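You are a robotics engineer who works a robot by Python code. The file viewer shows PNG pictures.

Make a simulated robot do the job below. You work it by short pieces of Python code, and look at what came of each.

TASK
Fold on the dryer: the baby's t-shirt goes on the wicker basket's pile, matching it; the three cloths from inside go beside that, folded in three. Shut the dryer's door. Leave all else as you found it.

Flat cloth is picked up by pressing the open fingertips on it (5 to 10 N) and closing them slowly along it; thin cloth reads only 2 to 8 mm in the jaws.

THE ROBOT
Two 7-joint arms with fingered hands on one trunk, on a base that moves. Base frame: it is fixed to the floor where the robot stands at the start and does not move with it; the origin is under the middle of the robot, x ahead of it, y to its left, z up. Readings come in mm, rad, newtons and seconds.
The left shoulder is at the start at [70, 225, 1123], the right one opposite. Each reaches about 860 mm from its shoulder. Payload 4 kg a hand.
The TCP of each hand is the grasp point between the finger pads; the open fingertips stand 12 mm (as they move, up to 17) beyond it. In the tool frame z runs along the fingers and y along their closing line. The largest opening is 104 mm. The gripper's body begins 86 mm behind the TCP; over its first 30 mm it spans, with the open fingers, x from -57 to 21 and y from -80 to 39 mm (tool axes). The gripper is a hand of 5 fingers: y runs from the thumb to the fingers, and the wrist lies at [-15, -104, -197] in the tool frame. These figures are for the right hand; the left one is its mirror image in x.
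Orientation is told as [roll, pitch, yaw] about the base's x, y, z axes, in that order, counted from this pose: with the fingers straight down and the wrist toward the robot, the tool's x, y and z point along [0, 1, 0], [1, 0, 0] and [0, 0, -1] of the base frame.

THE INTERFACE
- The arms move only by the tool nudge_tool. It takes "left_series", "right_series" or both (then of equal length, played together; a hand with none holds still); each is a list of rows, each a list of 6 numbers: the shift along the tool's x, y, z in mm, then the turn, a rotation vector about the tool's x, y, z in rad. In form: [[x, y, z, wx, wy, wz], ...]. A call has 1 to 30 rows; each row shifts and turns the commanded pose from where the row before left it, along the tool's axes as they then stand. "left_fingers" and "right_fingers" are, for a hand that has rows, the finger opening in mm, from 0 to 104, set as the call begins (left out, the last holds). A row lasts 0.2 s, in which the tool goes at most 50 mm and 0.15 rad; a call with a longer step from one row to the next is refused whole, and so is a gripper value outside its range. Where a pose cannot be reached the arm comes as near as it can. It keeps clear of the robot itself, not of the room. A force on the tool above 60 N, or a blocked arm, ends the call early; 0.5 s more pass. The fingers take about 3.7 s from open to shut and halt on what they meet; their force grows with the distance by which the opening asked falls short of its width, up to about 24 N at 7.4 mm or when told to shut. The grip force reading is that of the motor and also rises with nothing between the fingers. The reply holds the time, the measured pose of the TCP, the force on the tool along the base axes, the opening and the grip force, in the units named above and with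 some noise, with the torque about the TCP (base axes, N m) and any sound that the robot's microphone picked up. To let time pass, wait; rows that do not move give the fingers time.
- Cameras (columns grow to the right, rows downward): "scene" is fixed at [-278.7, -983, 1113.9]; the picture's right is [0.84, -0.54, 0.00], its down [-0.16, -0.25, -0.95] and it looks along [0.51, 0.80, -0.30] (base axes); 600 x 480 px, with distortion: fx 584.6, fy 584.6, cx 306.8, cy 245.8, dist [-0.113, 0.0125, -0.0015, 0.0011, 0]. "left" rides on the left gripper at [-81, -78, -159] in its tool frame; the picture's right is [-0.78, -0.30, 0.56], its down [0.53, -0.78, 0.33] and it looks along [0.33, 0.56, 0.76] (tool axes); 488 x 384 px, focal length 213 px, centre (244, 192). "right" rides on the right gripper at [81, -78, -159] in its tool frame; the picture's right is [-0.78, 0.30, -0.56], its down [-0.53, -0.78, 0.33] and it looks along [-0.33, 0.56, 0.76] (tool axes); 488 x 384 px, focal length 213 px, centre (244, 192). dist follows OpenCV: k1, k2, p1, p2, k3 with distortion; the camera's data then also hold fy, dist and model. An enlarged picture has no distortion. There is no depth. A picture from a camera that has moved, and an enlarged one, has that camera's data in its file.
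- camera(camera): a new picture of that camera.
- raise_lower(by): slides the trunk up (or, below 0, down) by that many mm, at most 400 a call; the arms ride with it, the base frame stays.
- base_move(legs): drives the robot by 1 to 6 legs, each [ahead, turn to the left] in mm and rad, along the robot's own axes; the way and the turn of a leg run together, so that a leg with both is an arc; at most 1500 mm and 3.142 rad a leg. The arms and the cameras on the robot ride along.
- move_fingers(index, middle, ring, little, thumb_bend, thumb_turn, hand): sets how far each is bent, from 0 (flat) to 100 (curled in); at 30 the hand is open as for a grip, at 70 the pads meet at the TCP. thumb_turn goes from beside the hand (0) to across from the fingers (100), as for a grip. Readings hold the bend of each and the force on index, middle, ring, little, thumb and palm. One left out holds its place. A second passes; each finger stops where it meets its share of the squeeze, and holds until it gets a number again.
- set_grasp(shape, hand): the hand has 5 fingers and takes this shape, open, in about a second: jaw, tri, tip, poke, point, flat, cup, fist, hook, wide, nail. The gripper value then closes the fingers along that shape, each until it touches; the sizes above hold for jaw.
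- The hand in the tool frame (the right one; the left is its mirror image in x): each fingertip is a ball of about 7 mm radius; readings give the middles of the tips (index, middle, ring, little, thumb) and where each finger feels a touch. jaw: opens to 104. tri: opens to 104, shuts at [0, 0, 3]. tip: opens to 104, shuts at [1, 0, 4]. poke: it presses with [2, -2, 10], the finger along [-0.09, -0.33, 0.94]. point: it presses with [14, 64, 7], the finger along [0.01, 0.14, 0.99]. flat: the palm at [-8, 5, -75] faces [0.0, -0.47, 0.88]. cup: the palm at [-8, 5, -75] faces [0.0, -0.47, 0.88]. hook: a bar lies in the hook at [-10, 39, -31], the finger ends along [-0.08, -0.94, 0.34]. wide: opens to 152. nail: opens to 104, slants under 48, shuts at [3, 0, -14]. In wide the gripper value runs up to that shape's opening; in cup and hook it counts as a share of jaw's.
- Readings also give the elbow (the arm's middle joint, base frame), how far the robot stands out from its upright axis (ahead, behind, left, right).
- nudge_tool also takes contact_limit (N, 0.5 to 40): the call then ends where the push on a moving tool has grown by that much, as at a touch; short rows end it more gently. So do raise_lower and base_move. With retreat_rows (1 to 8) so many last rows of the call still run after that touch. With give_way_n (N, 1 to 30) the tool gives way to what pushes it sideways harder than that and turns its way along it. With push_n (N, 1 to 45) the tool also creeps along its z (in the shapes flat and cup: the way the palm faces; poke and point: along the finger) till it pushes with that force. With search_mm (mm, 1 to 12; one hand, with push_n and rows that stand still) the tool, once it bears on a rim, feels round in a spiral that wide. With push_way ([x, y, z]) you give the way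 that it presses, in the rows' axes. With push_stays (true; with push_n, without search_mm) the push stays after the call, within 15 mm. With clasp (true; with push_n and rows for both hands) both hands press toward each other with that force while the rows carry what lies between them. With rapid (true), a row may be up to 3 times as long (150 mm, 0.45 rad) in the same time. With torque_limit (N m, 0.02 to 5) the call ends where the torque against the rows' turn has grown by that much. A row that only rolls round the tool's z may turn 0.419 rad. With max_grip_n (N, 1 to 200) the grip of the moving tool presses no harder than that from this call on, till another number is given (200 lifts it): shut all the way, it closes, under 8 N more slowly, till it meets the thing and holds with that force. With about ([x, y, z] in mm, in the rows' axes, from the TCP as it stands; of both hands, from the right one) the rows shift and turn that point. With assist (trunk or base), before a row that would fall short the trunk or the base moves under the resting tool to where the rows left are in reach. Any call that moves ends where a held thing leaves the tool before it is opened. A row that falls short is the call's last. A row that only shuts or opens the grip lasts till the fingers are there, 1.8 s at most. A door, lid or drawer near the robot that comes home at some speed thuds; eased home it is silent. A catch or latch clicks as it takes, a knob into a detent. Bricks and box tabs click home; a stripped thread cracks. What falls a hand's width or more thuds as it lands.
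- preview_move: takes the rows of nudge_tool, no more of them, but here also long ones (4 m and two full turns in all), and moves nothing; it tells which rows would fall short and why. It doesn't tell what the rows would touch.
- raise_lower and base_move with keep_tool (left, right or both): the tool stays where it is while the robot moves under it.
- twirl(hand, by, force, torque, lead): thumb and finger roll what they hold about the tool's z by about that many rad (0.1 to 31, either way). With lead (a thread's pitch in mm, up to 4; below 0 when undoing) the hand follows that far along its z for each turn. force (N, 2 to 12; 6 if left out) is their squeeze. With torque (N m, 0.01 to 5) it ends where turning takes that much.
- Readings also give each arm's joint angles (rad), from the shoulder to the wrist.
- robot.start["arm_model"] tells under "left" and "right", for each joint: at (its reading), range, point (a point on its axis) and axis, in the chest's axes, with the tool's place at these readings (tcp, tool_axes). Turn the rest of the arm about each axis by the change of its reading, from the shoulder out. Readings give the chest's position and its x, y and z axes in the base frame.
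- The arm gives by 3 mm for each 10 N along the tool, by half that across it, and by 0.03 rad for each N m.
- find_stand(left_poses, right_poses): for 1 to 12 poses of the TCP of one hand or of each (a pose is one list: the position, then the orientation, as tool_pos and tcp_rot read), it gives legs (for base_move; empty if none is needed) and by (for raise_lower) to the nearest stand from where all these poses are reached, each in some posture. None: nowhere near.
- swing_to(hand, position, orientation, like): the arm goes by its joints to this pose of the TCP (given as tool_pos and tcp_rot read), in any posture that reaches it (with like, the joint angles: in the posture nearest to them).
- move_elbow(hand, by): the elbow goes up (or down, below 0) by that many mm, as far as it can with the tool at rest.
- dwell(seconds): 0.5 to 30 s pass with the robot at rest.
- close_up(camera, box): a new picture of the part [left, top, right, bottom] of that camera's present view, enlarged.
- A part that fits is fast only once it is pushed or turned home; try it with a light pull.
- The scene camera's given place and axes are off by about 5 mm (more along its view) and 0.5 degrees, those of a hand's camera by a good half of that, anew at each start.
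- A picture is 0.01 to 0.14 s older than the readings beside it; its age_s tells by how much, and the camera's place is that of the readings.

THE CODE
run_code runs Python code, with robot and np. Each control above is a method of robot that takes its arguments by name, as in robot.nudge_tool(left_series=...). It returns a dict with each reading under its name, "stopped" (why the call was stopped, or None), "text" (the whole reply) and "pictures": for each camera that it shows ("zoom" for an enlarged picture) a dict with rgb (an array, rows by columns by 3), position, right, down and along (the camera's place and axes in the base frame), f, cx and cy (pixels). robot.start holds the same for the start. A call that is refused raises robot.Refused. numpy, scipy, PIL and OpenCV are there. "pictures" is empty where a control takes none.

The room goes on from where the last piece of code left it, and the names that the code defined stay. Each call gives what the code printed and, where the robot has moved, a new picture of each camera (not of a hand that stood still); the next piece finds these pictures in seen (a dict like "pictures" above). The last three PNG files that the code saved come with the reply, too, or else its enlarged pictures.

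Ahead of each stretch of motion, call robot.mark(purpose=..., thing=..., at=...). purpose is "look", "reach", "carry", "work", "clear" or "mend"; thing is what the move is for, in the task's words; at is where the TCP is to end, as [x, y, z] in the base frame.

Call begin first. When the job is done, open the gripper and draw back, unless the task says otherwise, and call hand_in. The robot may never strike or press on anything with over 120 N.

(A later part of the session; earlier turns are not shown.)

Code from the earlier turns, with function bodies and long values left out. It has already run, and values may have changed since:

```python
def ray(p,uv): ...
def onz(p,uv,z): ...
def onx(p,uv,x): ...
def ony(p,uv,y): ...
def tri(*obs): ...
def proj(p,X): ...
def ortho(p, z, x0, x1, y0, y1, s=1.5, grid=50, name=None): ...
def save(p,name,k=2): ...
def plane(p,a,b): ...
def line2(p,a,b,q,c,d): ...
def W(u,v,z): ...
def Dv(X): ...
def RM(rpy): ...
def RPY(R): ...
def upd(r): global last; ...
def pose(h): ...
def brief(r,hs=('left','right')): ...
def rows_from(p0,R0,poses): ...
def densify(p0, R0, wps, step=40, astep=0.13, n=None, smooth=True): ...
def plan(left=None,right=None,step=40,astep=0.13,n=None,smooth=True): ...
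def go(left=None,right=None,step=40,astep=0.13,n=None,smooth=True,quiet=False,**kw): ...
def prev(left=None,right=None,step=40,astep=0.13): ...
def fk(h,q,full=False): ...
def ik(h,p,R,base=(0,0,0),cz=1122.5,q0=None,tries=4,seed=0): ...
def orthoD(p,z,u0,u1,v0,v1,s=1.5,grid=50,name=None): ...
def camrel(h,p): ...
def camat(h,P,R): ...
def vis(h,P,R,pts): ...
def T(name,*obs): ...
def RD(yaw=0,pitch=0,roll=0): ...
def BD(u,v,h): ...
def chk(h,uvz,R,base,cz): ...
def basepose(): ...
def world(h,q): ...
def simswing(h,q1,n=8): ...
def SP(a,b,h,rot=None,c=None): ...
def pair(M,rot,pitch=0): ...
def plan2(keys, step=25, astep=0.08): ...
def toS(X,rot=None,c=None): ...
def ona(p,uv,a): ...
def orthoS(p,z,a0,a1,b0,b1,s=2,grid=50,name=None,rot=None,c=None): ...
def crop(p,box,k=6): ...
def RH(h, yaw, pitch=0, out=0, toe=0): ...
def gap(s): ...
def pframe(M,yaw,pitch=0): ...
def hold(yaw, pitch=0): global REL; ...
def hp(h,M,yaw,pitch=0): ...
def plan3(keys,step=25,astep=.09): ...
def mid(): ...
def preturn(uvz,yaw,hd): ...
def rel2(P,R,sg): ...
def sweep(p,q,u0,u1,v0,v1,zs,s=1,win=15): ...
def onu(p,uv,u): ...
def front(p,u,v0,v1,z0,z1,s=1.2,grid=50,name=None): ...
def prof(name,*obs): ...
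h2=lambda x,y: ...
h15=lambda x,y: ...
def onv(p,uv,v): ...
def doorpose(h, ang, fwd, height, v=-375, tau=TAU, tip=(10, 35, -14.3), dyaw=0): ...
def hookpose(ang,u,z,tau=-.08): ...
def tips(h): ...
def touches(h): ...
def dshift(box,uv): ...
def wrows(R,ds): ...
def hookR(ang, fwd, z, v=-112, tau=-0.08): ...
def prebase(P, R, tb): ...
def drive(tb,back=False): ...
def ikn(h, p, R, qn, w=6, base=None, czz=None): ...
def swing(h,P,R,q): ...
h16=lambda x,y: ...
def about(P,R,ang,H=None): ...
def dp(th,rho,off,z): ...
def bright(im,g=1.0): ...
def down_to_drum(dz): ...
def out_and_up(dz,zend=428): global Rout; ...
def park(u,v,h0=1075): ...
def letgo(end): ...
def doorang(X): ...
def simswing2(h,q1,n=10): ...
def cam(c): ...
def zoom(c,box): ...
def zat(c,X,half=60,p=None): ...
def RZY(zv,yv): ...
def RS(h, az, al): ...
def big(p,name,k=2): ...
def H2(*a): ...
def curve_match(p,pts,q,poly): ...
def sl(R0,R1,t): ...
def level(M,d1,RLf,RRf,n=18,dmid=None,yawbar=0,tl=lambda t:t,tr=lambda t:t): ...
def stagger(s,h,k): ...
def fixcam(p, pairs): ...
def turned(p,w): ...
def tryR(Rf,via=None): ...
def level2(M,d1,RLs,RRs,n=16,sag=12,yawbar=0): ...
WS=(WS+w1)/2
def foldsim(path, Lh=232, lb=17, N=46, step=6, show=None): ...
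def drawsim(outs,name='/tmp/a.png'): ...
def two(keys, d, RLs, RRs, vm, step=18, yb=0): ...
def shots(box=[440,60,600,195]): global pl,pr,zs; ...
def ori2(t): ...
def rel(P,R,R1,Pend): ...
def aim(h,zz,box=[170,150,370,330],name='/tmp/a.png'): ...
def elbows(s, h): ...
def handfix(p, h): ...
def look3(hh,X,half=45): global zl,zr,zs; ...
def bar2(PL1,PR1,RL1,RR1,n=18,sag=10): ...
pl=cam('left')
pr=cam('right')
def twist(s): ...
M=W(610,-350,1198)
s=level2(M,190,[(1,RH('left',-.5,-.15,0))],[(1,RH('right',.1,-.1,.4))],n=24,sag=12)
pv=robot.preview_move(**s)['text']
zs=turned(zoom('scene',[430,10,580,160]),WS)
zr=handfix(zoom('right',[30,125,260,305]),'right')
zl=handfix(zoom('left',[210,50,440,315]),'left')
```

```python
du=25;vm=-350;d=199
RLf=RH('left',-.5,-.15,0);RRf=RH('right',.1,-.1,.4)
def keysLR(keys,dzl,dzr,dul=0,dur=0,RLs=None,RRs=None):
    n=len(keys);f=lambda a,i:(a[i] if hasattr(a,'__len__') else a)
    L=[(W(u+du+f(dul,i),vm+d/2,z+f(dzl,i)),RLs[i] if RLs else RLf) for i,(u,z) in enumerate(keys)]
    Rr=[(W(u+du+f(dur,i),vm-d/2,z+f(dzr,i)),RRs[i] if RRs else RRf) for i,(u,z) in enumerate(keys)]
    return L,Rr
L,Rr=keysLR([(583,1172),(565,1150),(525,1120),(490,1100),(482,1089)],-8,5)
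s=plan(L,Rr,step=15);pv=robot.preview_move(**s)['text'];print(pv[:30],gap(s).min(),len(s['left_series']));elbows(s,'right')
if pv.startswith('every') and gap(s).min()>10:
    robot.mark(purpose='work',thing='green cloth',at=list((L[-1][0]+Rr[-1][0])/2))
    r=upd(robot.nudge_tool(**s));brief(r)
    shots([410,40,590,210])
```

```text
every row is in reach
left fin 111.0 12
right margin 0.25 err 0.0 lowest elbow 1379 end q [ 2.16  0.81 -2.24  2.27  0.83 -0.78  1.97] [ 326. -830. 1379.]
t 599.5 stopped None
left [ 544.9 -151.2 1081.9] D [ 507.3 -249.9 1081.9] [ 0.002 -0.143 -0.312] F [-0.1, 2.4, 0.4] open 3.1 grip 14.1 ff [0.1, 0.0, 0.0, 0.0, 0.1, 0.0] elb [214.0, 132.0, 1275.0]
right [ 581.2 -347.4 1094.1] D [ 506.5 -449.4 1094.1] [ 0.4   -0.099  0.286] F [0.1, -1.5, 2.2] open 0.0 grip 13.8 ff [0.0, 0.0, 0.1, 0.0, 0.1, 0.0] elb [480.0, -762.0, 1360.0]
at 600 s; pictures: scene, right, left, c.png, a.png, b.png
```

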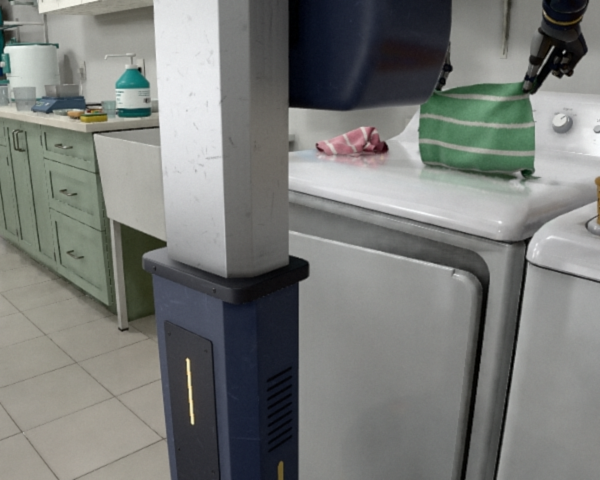

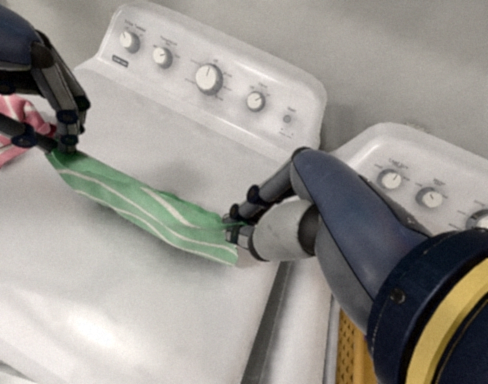

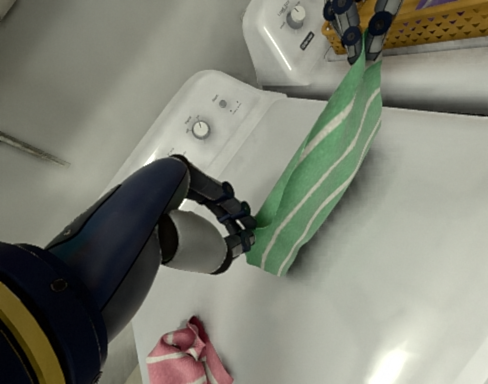

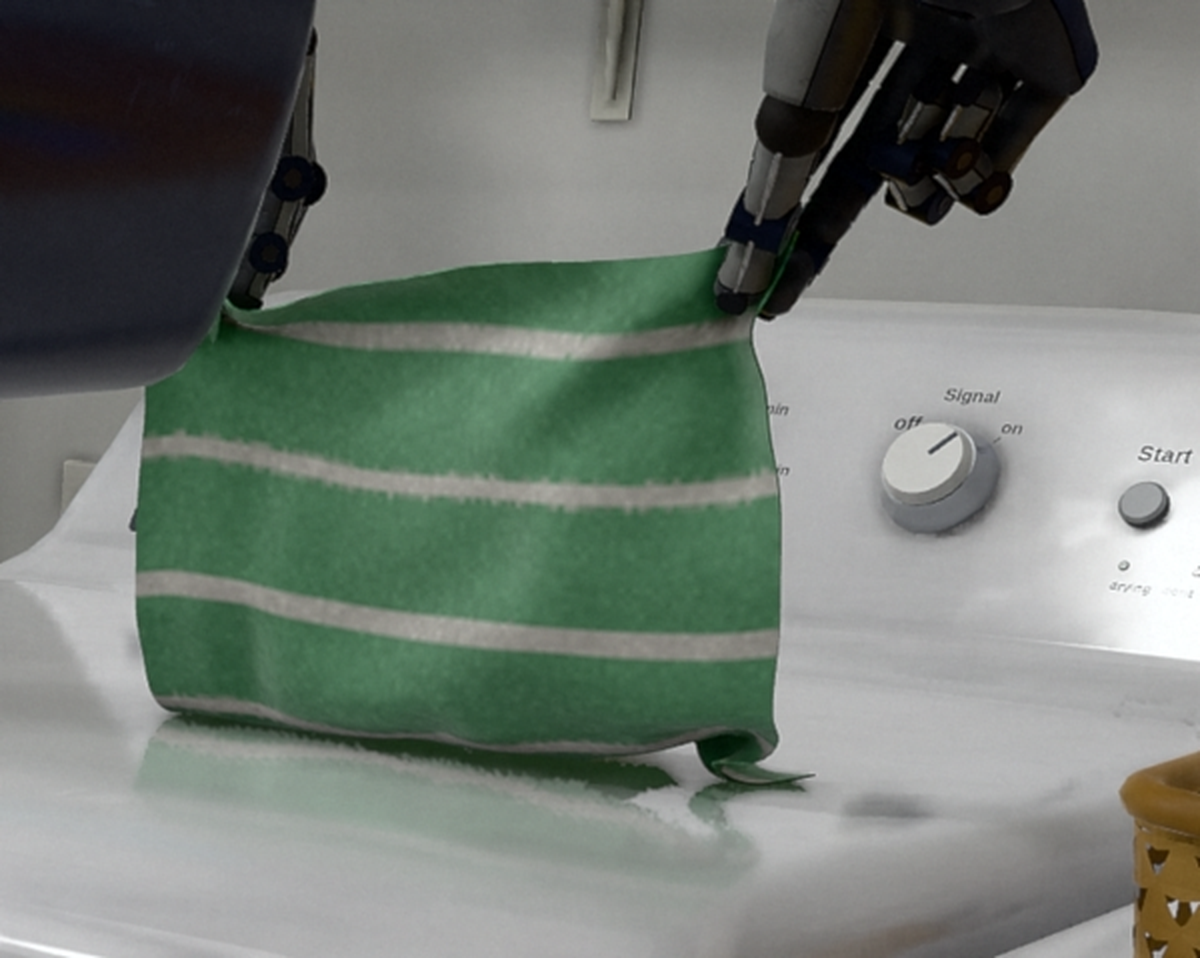

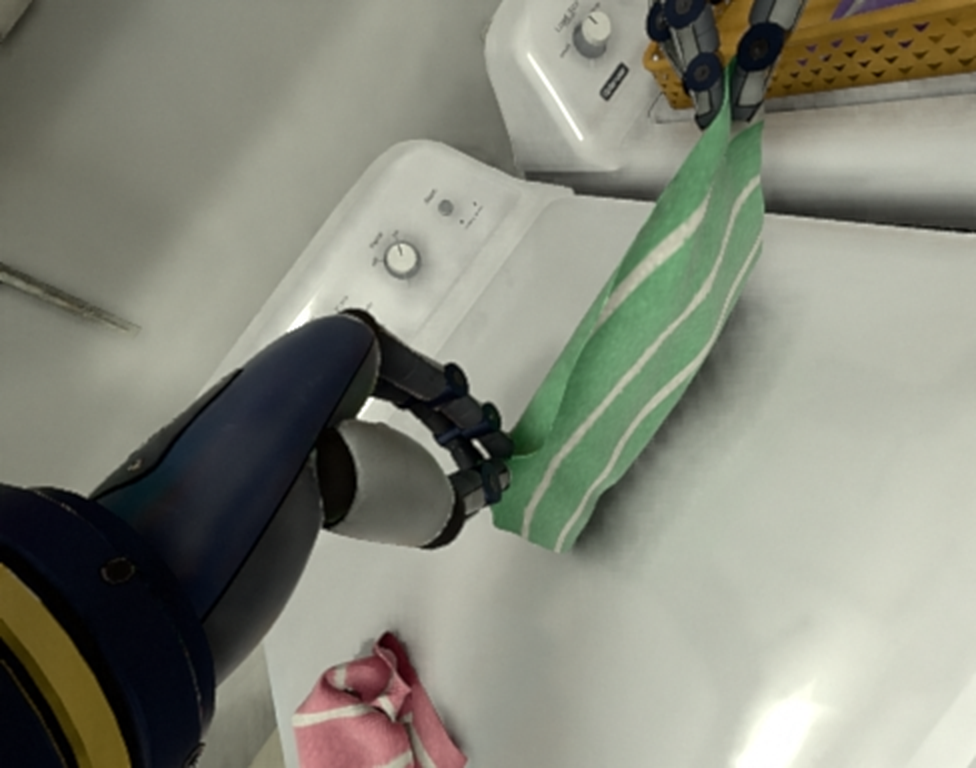

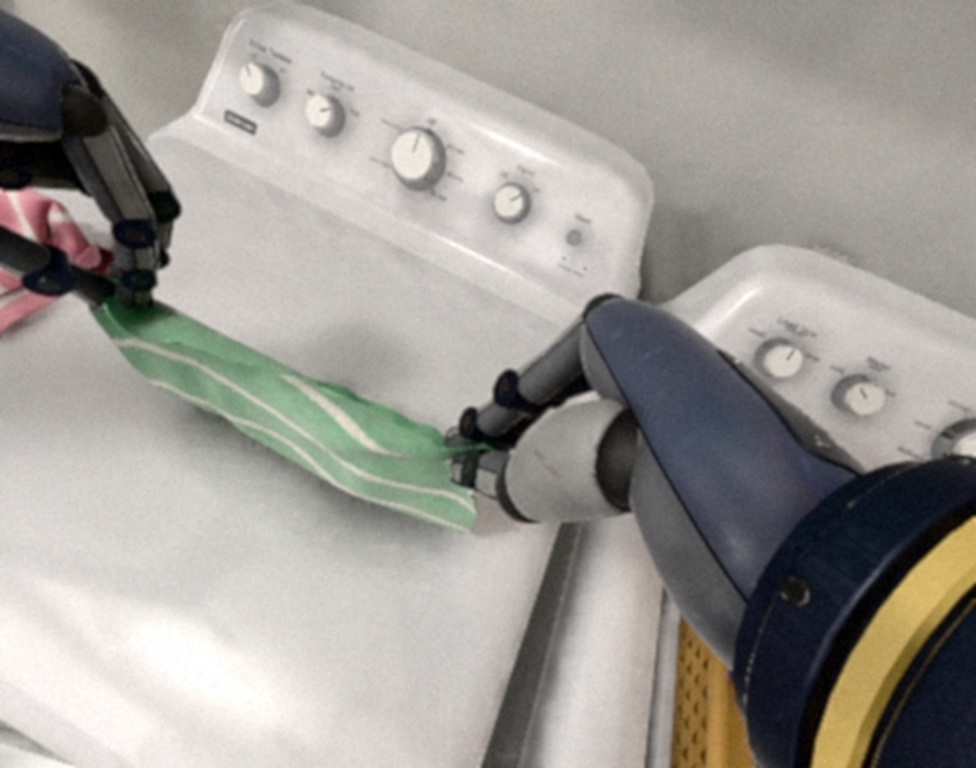

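```python
zs=turned(zoom('scene',[480,140,550,196]),WS);big(zs,'/tmp/c.png')
zr=handfix(zoom('right',[120,160,260,280]),'right');big(zr,'/tmp/b.png')
zs0=turned(zoom('scene',[410,130,490,194]),WS);big(zs0,'/tmp/a.png')
```

```text
at 600 s; pictures: c.png, b.png, a.png
```

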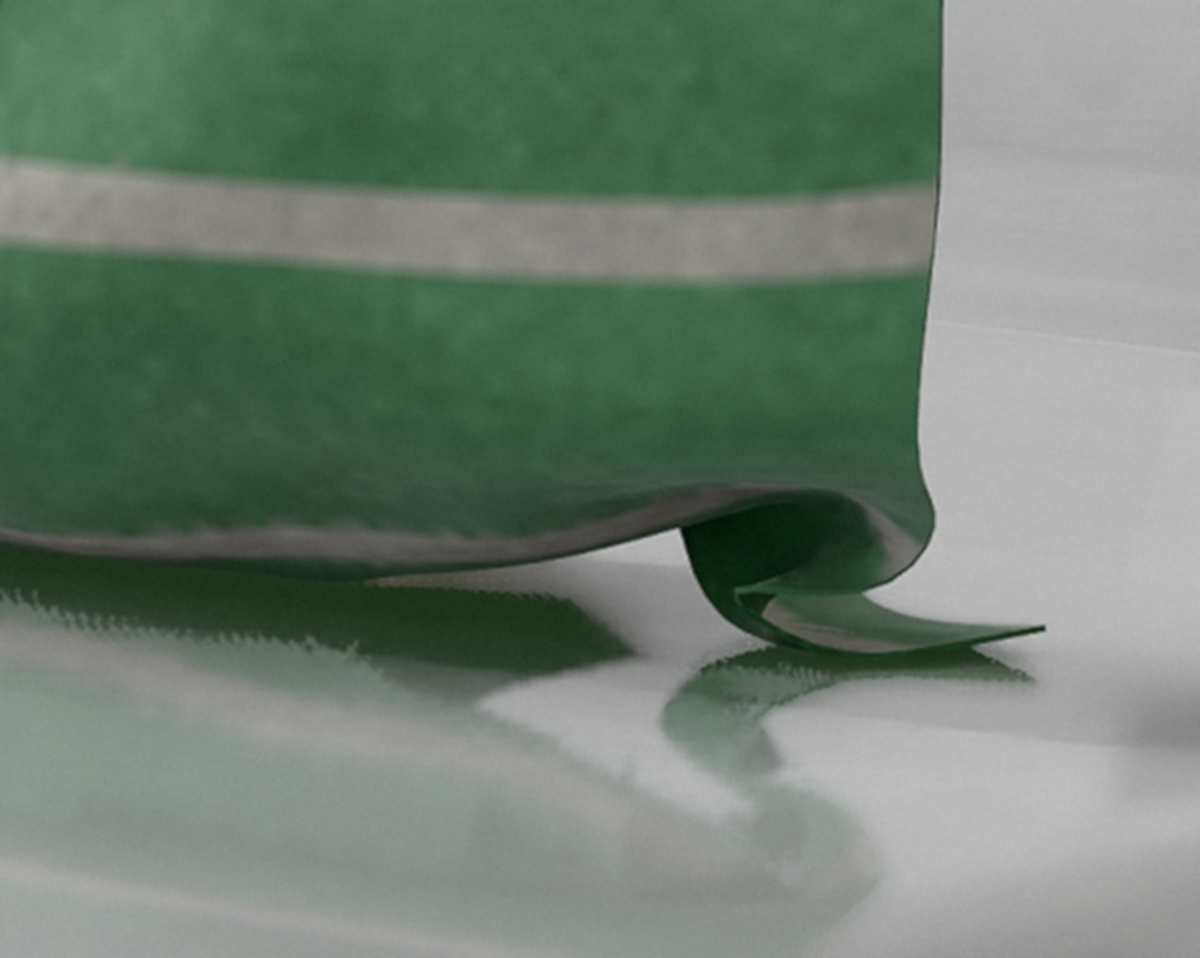

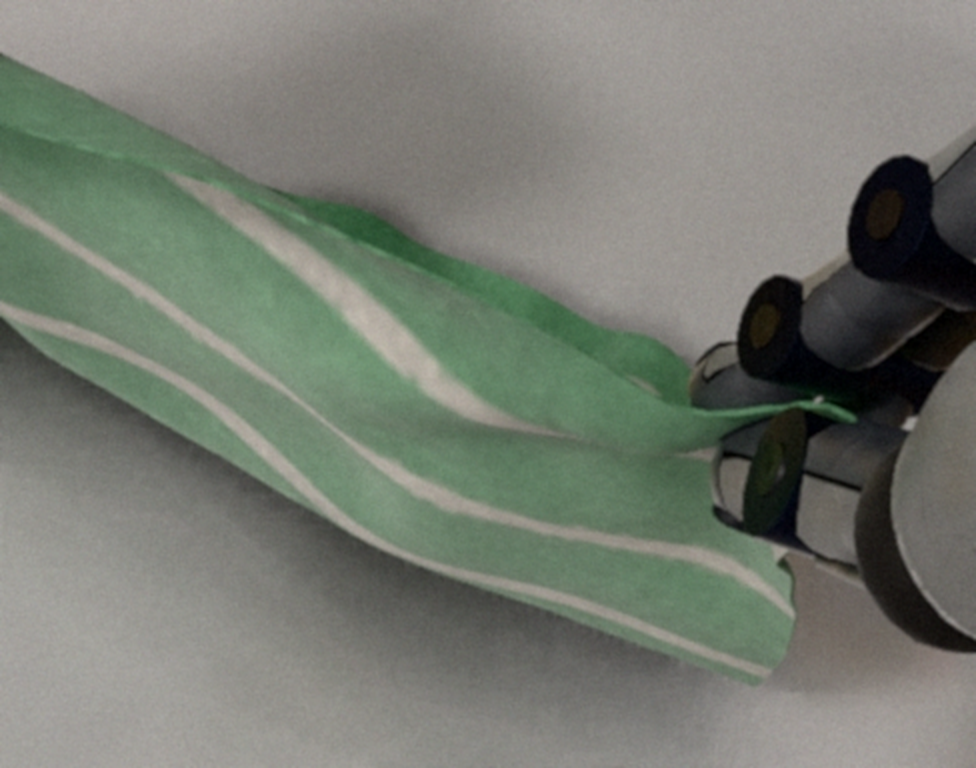

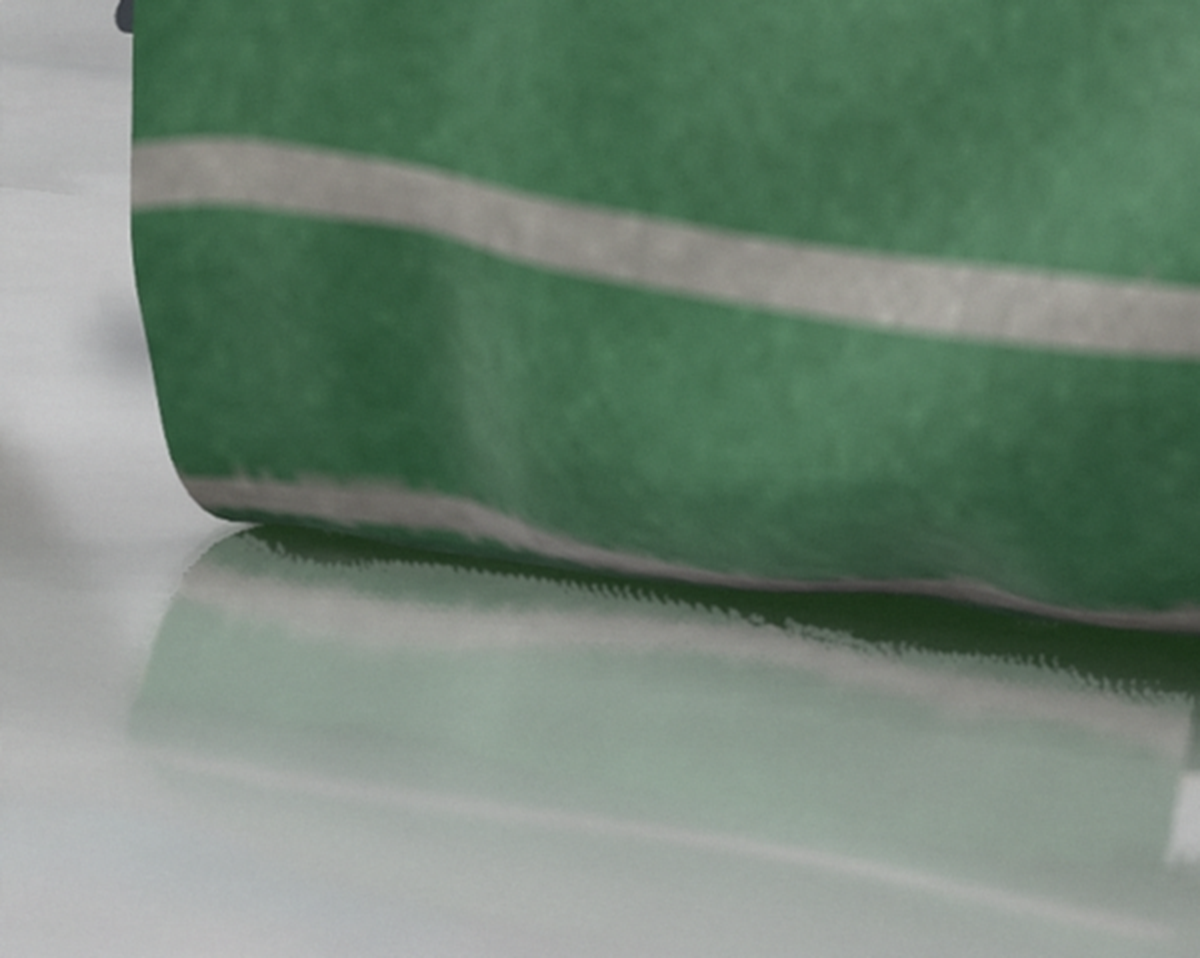

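```python
print([Dv(onz(zr,H2(*p),926)).round() for p in [(270,188),(350,205),(480,265),(640,335)]], Dv(onz(zs,H2(1045,630),930)).round())
L,Rr=keysLR([(488,1112),(490,1138),(470,1138),(450,1122),(432,1100),(425,1089)],-8,5)
s=plan(L,Rr,step=14);pv=robot.preview_move(**s)['text'];print(pv[:30],gap(s).min(),len(s['left_series']));elbows(s,'right');elbows(s,'left')
if pv.startswith('every') and gap(s).min()>10:
    robot.mark(purpose='mend',thing='green cloth',at=list((L[-1][0]+Rr[-1][0])/2))
    r=upd(robot.nudge_tool(**s));brief(r)
    shots([390,50,570,220])
```

```text
[array([ 600., -283.,  926.]), array([ 606., -304.,  926.]), array([ 607., -346.,  926.]), array([ 610., -396.,  926.])] [ 583. -453.  930.]
every row is in reach
left fin 117.0 10
right margin 0.06 err 1.0 lowest elbow 1363 end q [ 2.11  0.87 -2.14  2.45  0.78 -0.95  2.04] [ 321. -844. 1363.]
left margin 0.20 err 0.0 lowest elbow 1274 end q [ 1.67  1.   -1.67  2.32  1.   -0.96  0.91] [ 211.  108. 1274.]
t 602.3 stopped None
left [ 488.6 -162.3 1080.4] D [ 449.9 -250.3 1080.4] [-0.002 -0.152 -0.312] F [-0.8, -0.6, 3.1] open 3.1 grip 14.2 ff [0.1, 0.0, 0.1, 0.0, 0.0, 0.0] elb [183.0, 144.0, 1272.0]
right [ 526.3 -357.7 1094.4] D [ 450.6 -449.3 1094.4] [ 0.4   -0.101  0.286] F [0.6, -2.7, 1.4] open 0.0 grip 14.6 ff [0.0, 0.0, 0.0, 0.0, 0.1, 0.1] elb [474.0, -770.0, 1361.0]
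at 603 s; pictures: scene, right, left, c.png, a.png, b.png
```

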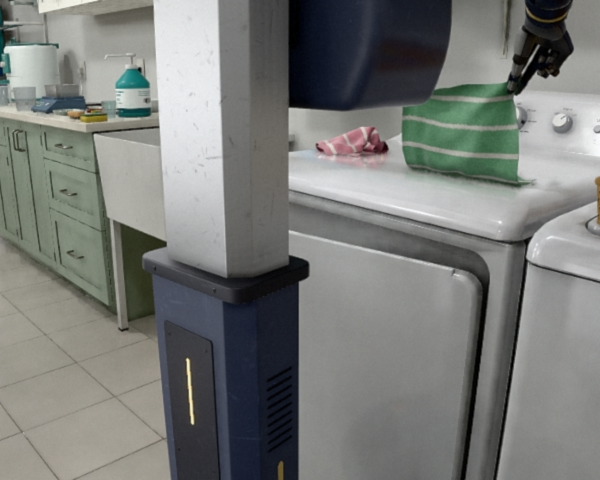

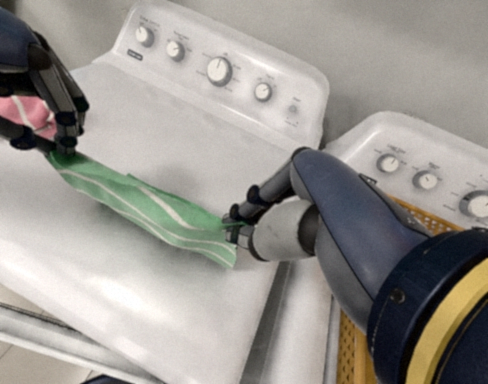

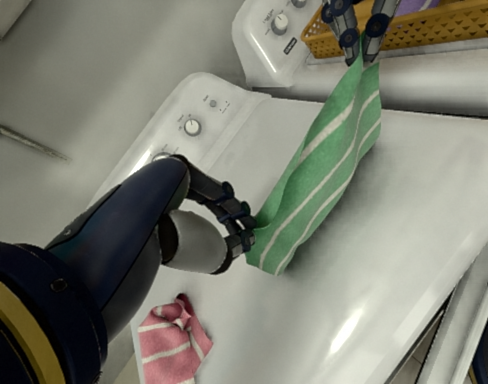

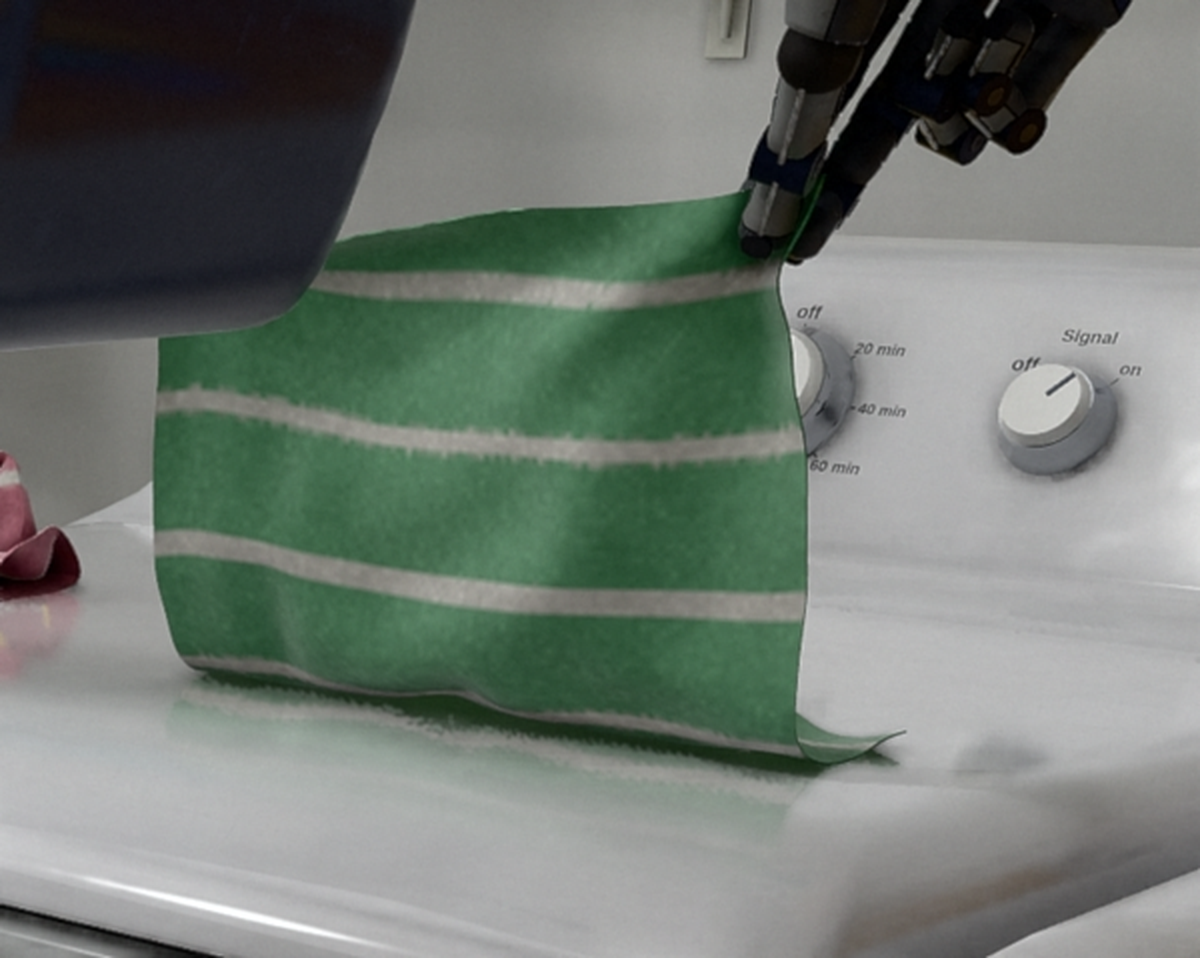

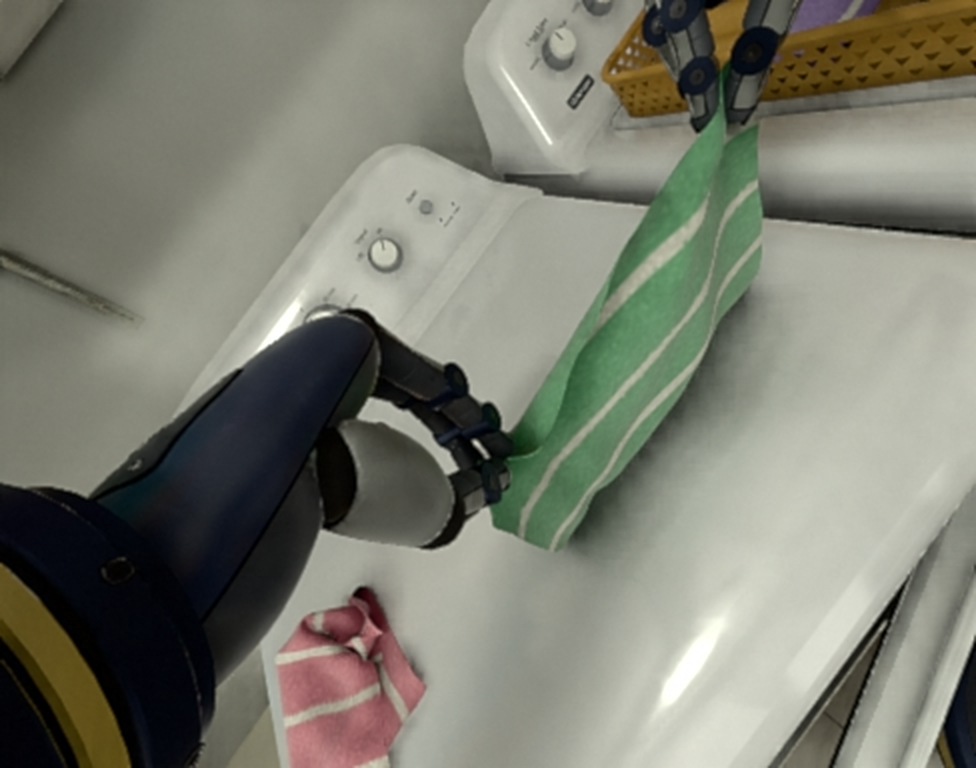

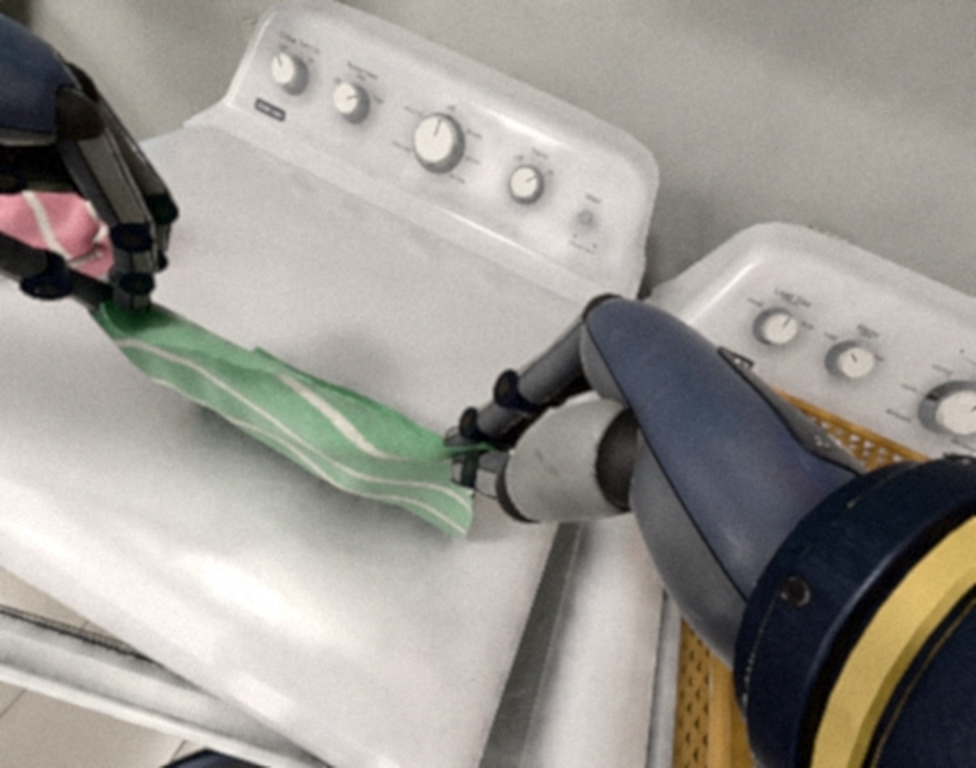

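```python
prf=handfix(pr,'right');plf=handfix(pl,'left')
print([Dv(onz(prf,H2(*p),z)).round() for p in [(255,347),(320,380),(390,407)] for z in (926,932)])
print('tip',[Dv(onz(zs,H2(906,731),z)).round() for z in (930,935)])
T('R s3',(zs,H2(804,607)),(plf,H2(762,242)),(prf,H2(465,531)))
T('R s2',(zs,H2(802,440)),(plf,H2(757,185)),(prf,H2(472,506)))
T('L s3',(zs,H2(155,544)),(plf,H2(553,547)),(prf,H2(148,377)))
T('L s2',(zs,H2(157,403)),(plf,H2(523,535)),(prf,H2(116,343)))
print('R s4',[Dv(onz(zs,H2(802,750),z)).round() for z in (930,935,940)],'L s4',[Dv(onz(zs,H2(185,661),z)).round() for z in (930,935,940)])
for nm,path in [('purple',[(85,166),(66,146),(33,118),(-2,88),(-5,80),(14,64),(42,45),(61,32)])]:
    o=foldsim([(77,177)]+path,Lh=232)
    for p,(x,z,fm) in zip(path,o): print(p,'xmax %.0f'%x[:22].max(),'fold2 %.0f'%x[20:].min(),'f %.2f'%fm)
```

```text
[array([ 547., -220.,  926.]), array([ 543., -225.,  932.]), array([ 546., -290.,  926.]), array([ 542., -292.,  932.]), array([ 553., -358.,  926.]), array([ 549., -359.,  932.])]
tip [array([ 555., -457.,  930.]), array([ 527., -470.,  935.])]
R s3 D [ 461.4 -462.5  978.2] [1.9, 2.6, 1.6]
R s2 D [ 455.7 -459.1 1028.7] [1.2, 1.6, 0.5]
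L s3 D [ 457.1 -221.9  978.7] [1.4, 1.3, 2.4]
L s2 D [ 448.6 -226.7 1027.2] [0.3, 0.4, 0.3]
R s4 [array([ 497., -450.,  930.]), array([ 471., -463.,  935.]), array([ 446., -476.,  940.])] L s4 [array([ 498., -208.,  930.]), array([ 472., -227.,  935.]), array([ 446., -247.,  940.])]
(85, 166) xmax 83 fold2 82 f 0.04
(66, 146) xmax 92 fold2 66 f -0.13
(33, 118) xmax 95 fold2 33 f -0.15
(-2, 88) xmax 72 fold2 -3 f -0.14
(-5, 80) xmax 75 fold2 -5 f 0.01
(14, 64) xmax 92 fold2 14 f 0.01
(42, 45) xmax 106 fold2 42 f 0.01
(61, 32) xmax 106 fold2 61 f 0.01
at 603 s; pictures: none, as the robot has not moved
```

```python
du=0
keys=[(481,1069),(514,1041),(549,1011),(552,1003),(533,987),(507,968),(489,955)]
RRs=[RRf,RRf,RRf,RRf,RH('right',.1,-.25,.4),RH('right',.1,-.42,.35),RH('right',.1,-.55,.3)]
L,Rr=keysLR(keys,[-8,-8,-8,-8,-7,-5,-3],[5,4,3,3,2,1,0],dul=[-2,-2,-2,-2,0,5,8],dur=[2,2,2,2,2,1,0],RRs=RRs)
s=plan(L,Rr,step=12);pv=robot.preview_move(**s)['text'];print(pv[:300],gap(s).min(),len(s['left_series']));elbows(s,'right');elbows(s,'left')
```

```text
every row is in reach
left fingertips at the last pose, as now bent (base frame): [[538.0, -163.0, 950.0], [545.0, -147.0, 951.0], [529.0, -126.0, 1017.0], [532.0, -114.0, 1021.0], [529.0, -152.0, 951.0]]
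right fingertips at the last pose, as now bent (base frame): [[563.0, -341.0, 955.0], [569.0, - 107.0 19
right margin 0.09 err 0.0 lowest elbow 1218 end q [ 1.48  0.7  -2.29  2.28 -0.34 -1.37  2.31] [ 376. -798. 1218.]
left margin 0.23 err 0.0 lowest elbow 1218 end q [ 1.42  0.88 -1.81  2.07  0.64 -0.73  1.  ] [ 241.   86. 1218.]
at 603 s; pictures: scene
```

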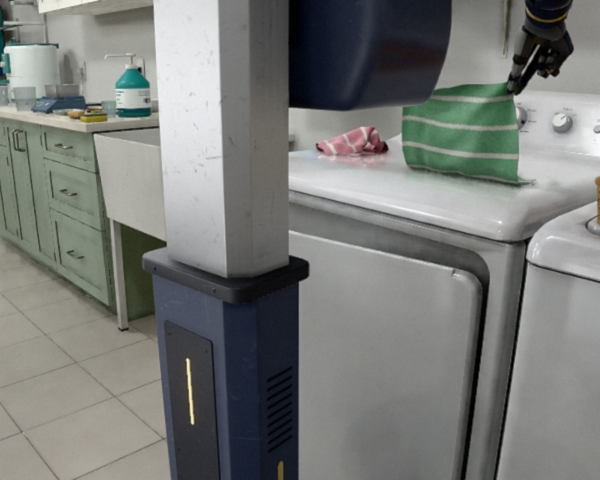

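```python
s=plan(L[:4],Rr[:4],step=12)
robot.mark(purpose='work',thing='green cloth',at=list((L[-1][0]+Rr[-1][0])/2))
r=upd(robot.nudge_tool(**s));brief(r)
shots([400,90,560,210])
```

```text
t 605.7 stopped None
left [ 587.3 -144.6  996.1] D [ 550.2 -251.3  996.1] [ 0.009 -0.154 -0.316] F [-1.9, 0.7, 1.7] open 3.1 grip 13.6 ff [0.0, 0.1, 0.1, 0.0, 0.1, 0.0] elb [242.0, 117.0, 1235.0]
right [ 627.7 -339.2 1005. ] D [ 553.7 -450.  1005. ] [ 0.4   -0.099  0.286] F [1.3, -2.3, 0.3] open 0.0 grip 14.2 ff [0.1, 0.1, 0.1, 0.0, 0.0, 0.0] elb [507.0, -737.0, 1309.0]
at 606 s; pictures: scene, right, left, c.png, a.png, b.png
```

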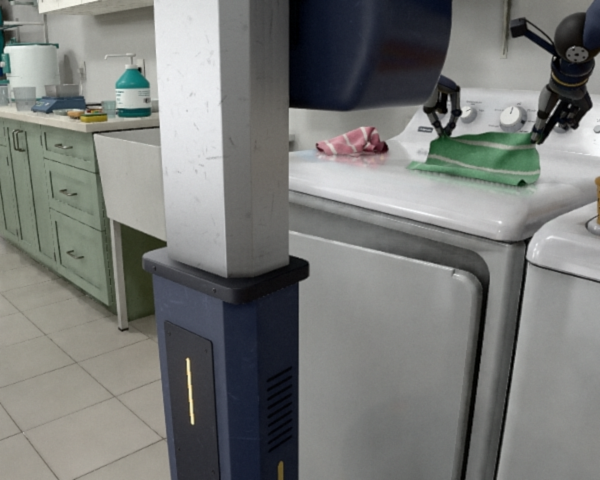

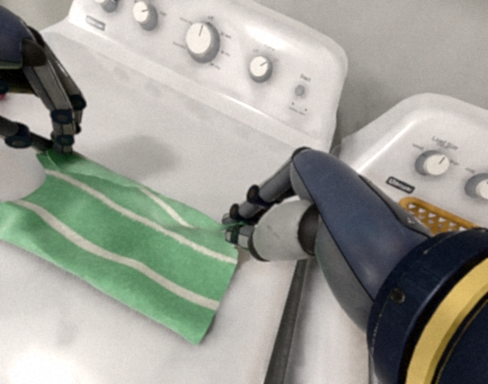

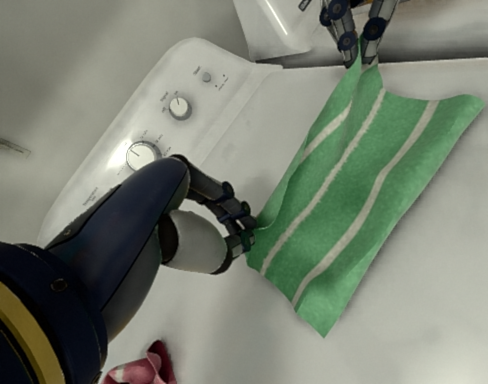

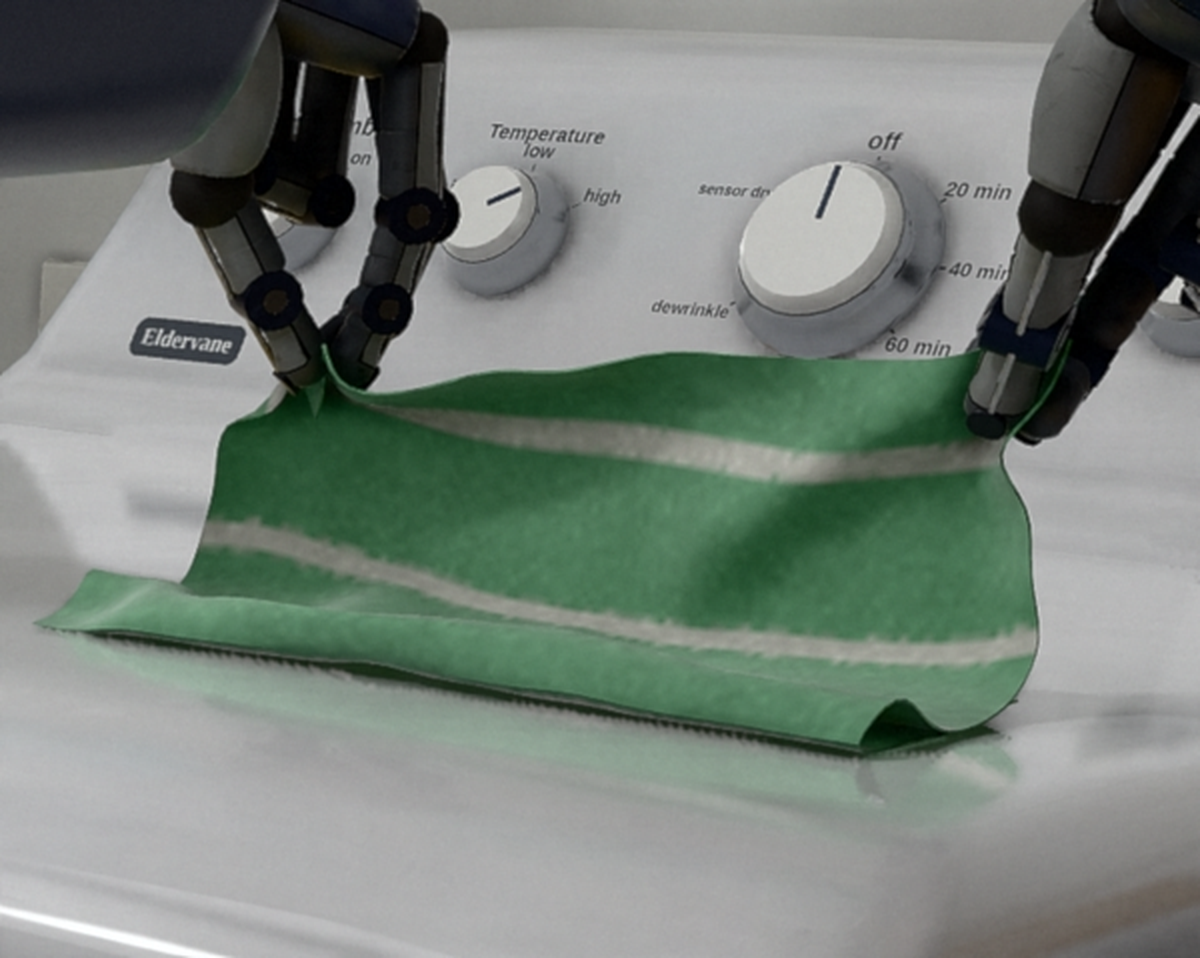

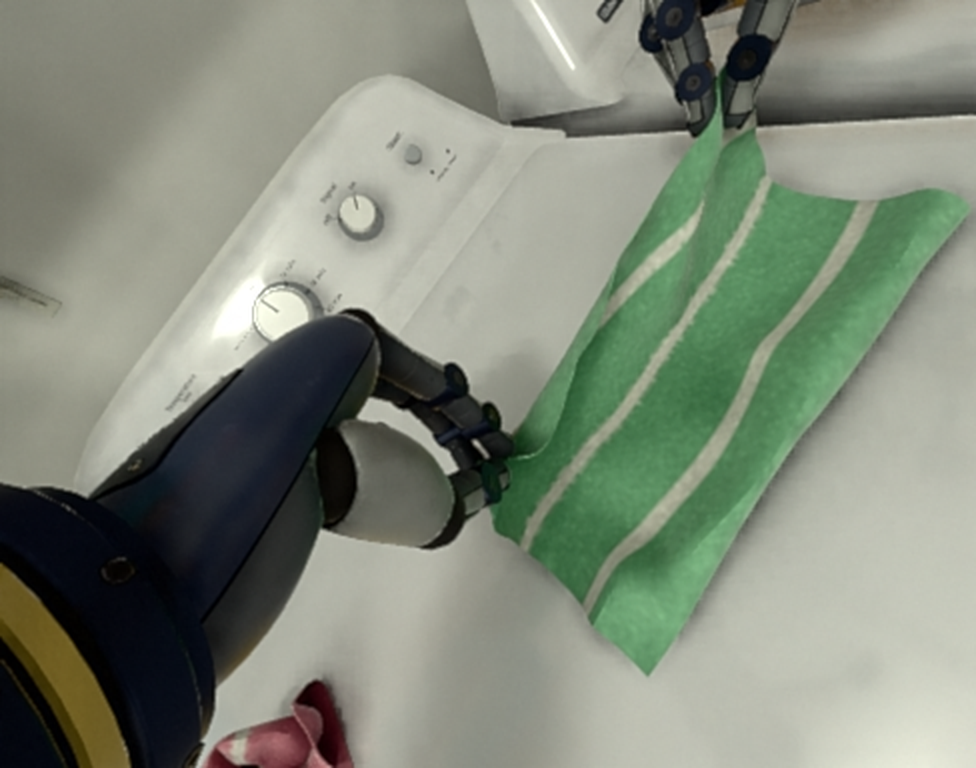

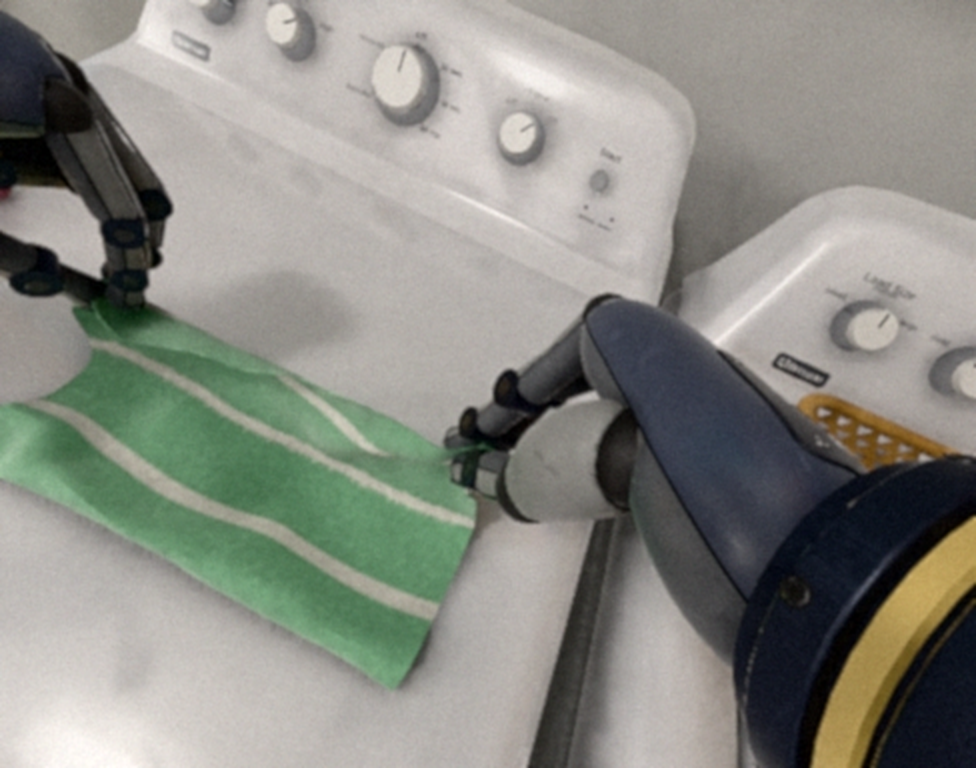

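```python
prf=handfix(pr,'right');plf=handfix(pl,'left')
T('fold1 R',(zs,H2(862,745)),(plf,H2(970,212)),(prf,H2(397,688)))
T('fold1 L',(zs,H2(38,623)),(plf,H2(650,675)))
T('s3 R',(plf,H2(868,203)),(prf,H2(434,613)))
T('s3 L',(plf,H2(590,610)),(prf,H2(30,402)))
T('s2 R',(zs,H2(1037,643)),(plf,H2(767,182)),(prf,H2(474,521)))
T('s2 L',(zs,H2(203,535)),(plf,H2(526,545)),(prf,H2(90,343)))
print([Dv(onz(plf,H2(*p),927)).round() for p in [(900,300),(800,435),(720,565)]])
print('free corner',[Dv(onz(zs,H2(1019,700),z)).round() for z in (928,932)])
```

```text
fold1 R D [ 469.4 -461.2  928. ] [1.6, 2.6, 2.1]
fold1 L D [ 470.7 -221.4  929.4] [0.9, 0.9]
s3 R D [ 506.3 -465.   922.8] [1.7, 1.7]
s3 L D [ 503.4 -222.   932.6] [0.3, 0.3]
s2 R D [ 551.5 -462.5  942.4] [2.1, 2.8, 1.7]
s2 L D [ 541.5 -225.2  946.9] [0.1, 0.2, 0.1]
[array([ 472., -412.,  927.]), array([ 475., -340.,  927.]), array([ 472., -274.,  927.])]
free corner [array([ 563., -455.,  928.]), array([ 541., -465.,  932.])]
at 606 s; pictures: none, as the robot has not moved
```

```python
keys=[(555,994),(545,982),(522,967),(499,956)]
RRs=[RRf,RH('right',.1,-.25,.4),RH('right',.1,-.42,.35),RH('right',.1,-.55,.3)]
L,Rr=keysLR(keys,[-9,-9,-7,-4],[1,1,1,0],dul=[-1,0,2,4],dur=[2,1,0,-1],RRs=RRs)
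s=plan(L,Rr,step=10);pv=robot.preview_move(**s)['text'];print(pv[:30],gap(s).min(),len(s['left_series']));elbows(s,'right')
if pv.startswith('every'):
    r=upd(robot.nudge_tool(**s));brief(r)
    shots([400,100,560,210])
```

```text
every row is in reach
left fin 107.0 9
right margin 0.26 err 0.0 lowest elbow 1221 end q [ 1.49  0.71 -2.28  2.26 -0.33 -1.34  2.31] [ 376. -799. 1221.]
t 607.9 stopped None
left [ 540.3 -151.8  952.4] D [ 502.7 -249.6  952.4] [-0.002 -0.152 -0.314] F [-0.3, 1.2, 0.2] open 3.1 grip 13.7 ff [0.0, 0.0, 0.0, 0.0, 0.0, 0.1] elb [217.0, 127.0, 1209.0]
right [ 573.  -349.   956.7] D [ 498.1 -449.4  956.7] [ 0.302 -0.552  0.288] F [0.0, -1.2, 1.7] open 0.0 grip 13.9 ff [0.0, 0.0, 0.1, 0.0, 0.1, 0.1] elb [509.0, -732.0, 1200.0]
at 608 s; pictures: scene, right, left, c.png, a.png, b.png
```

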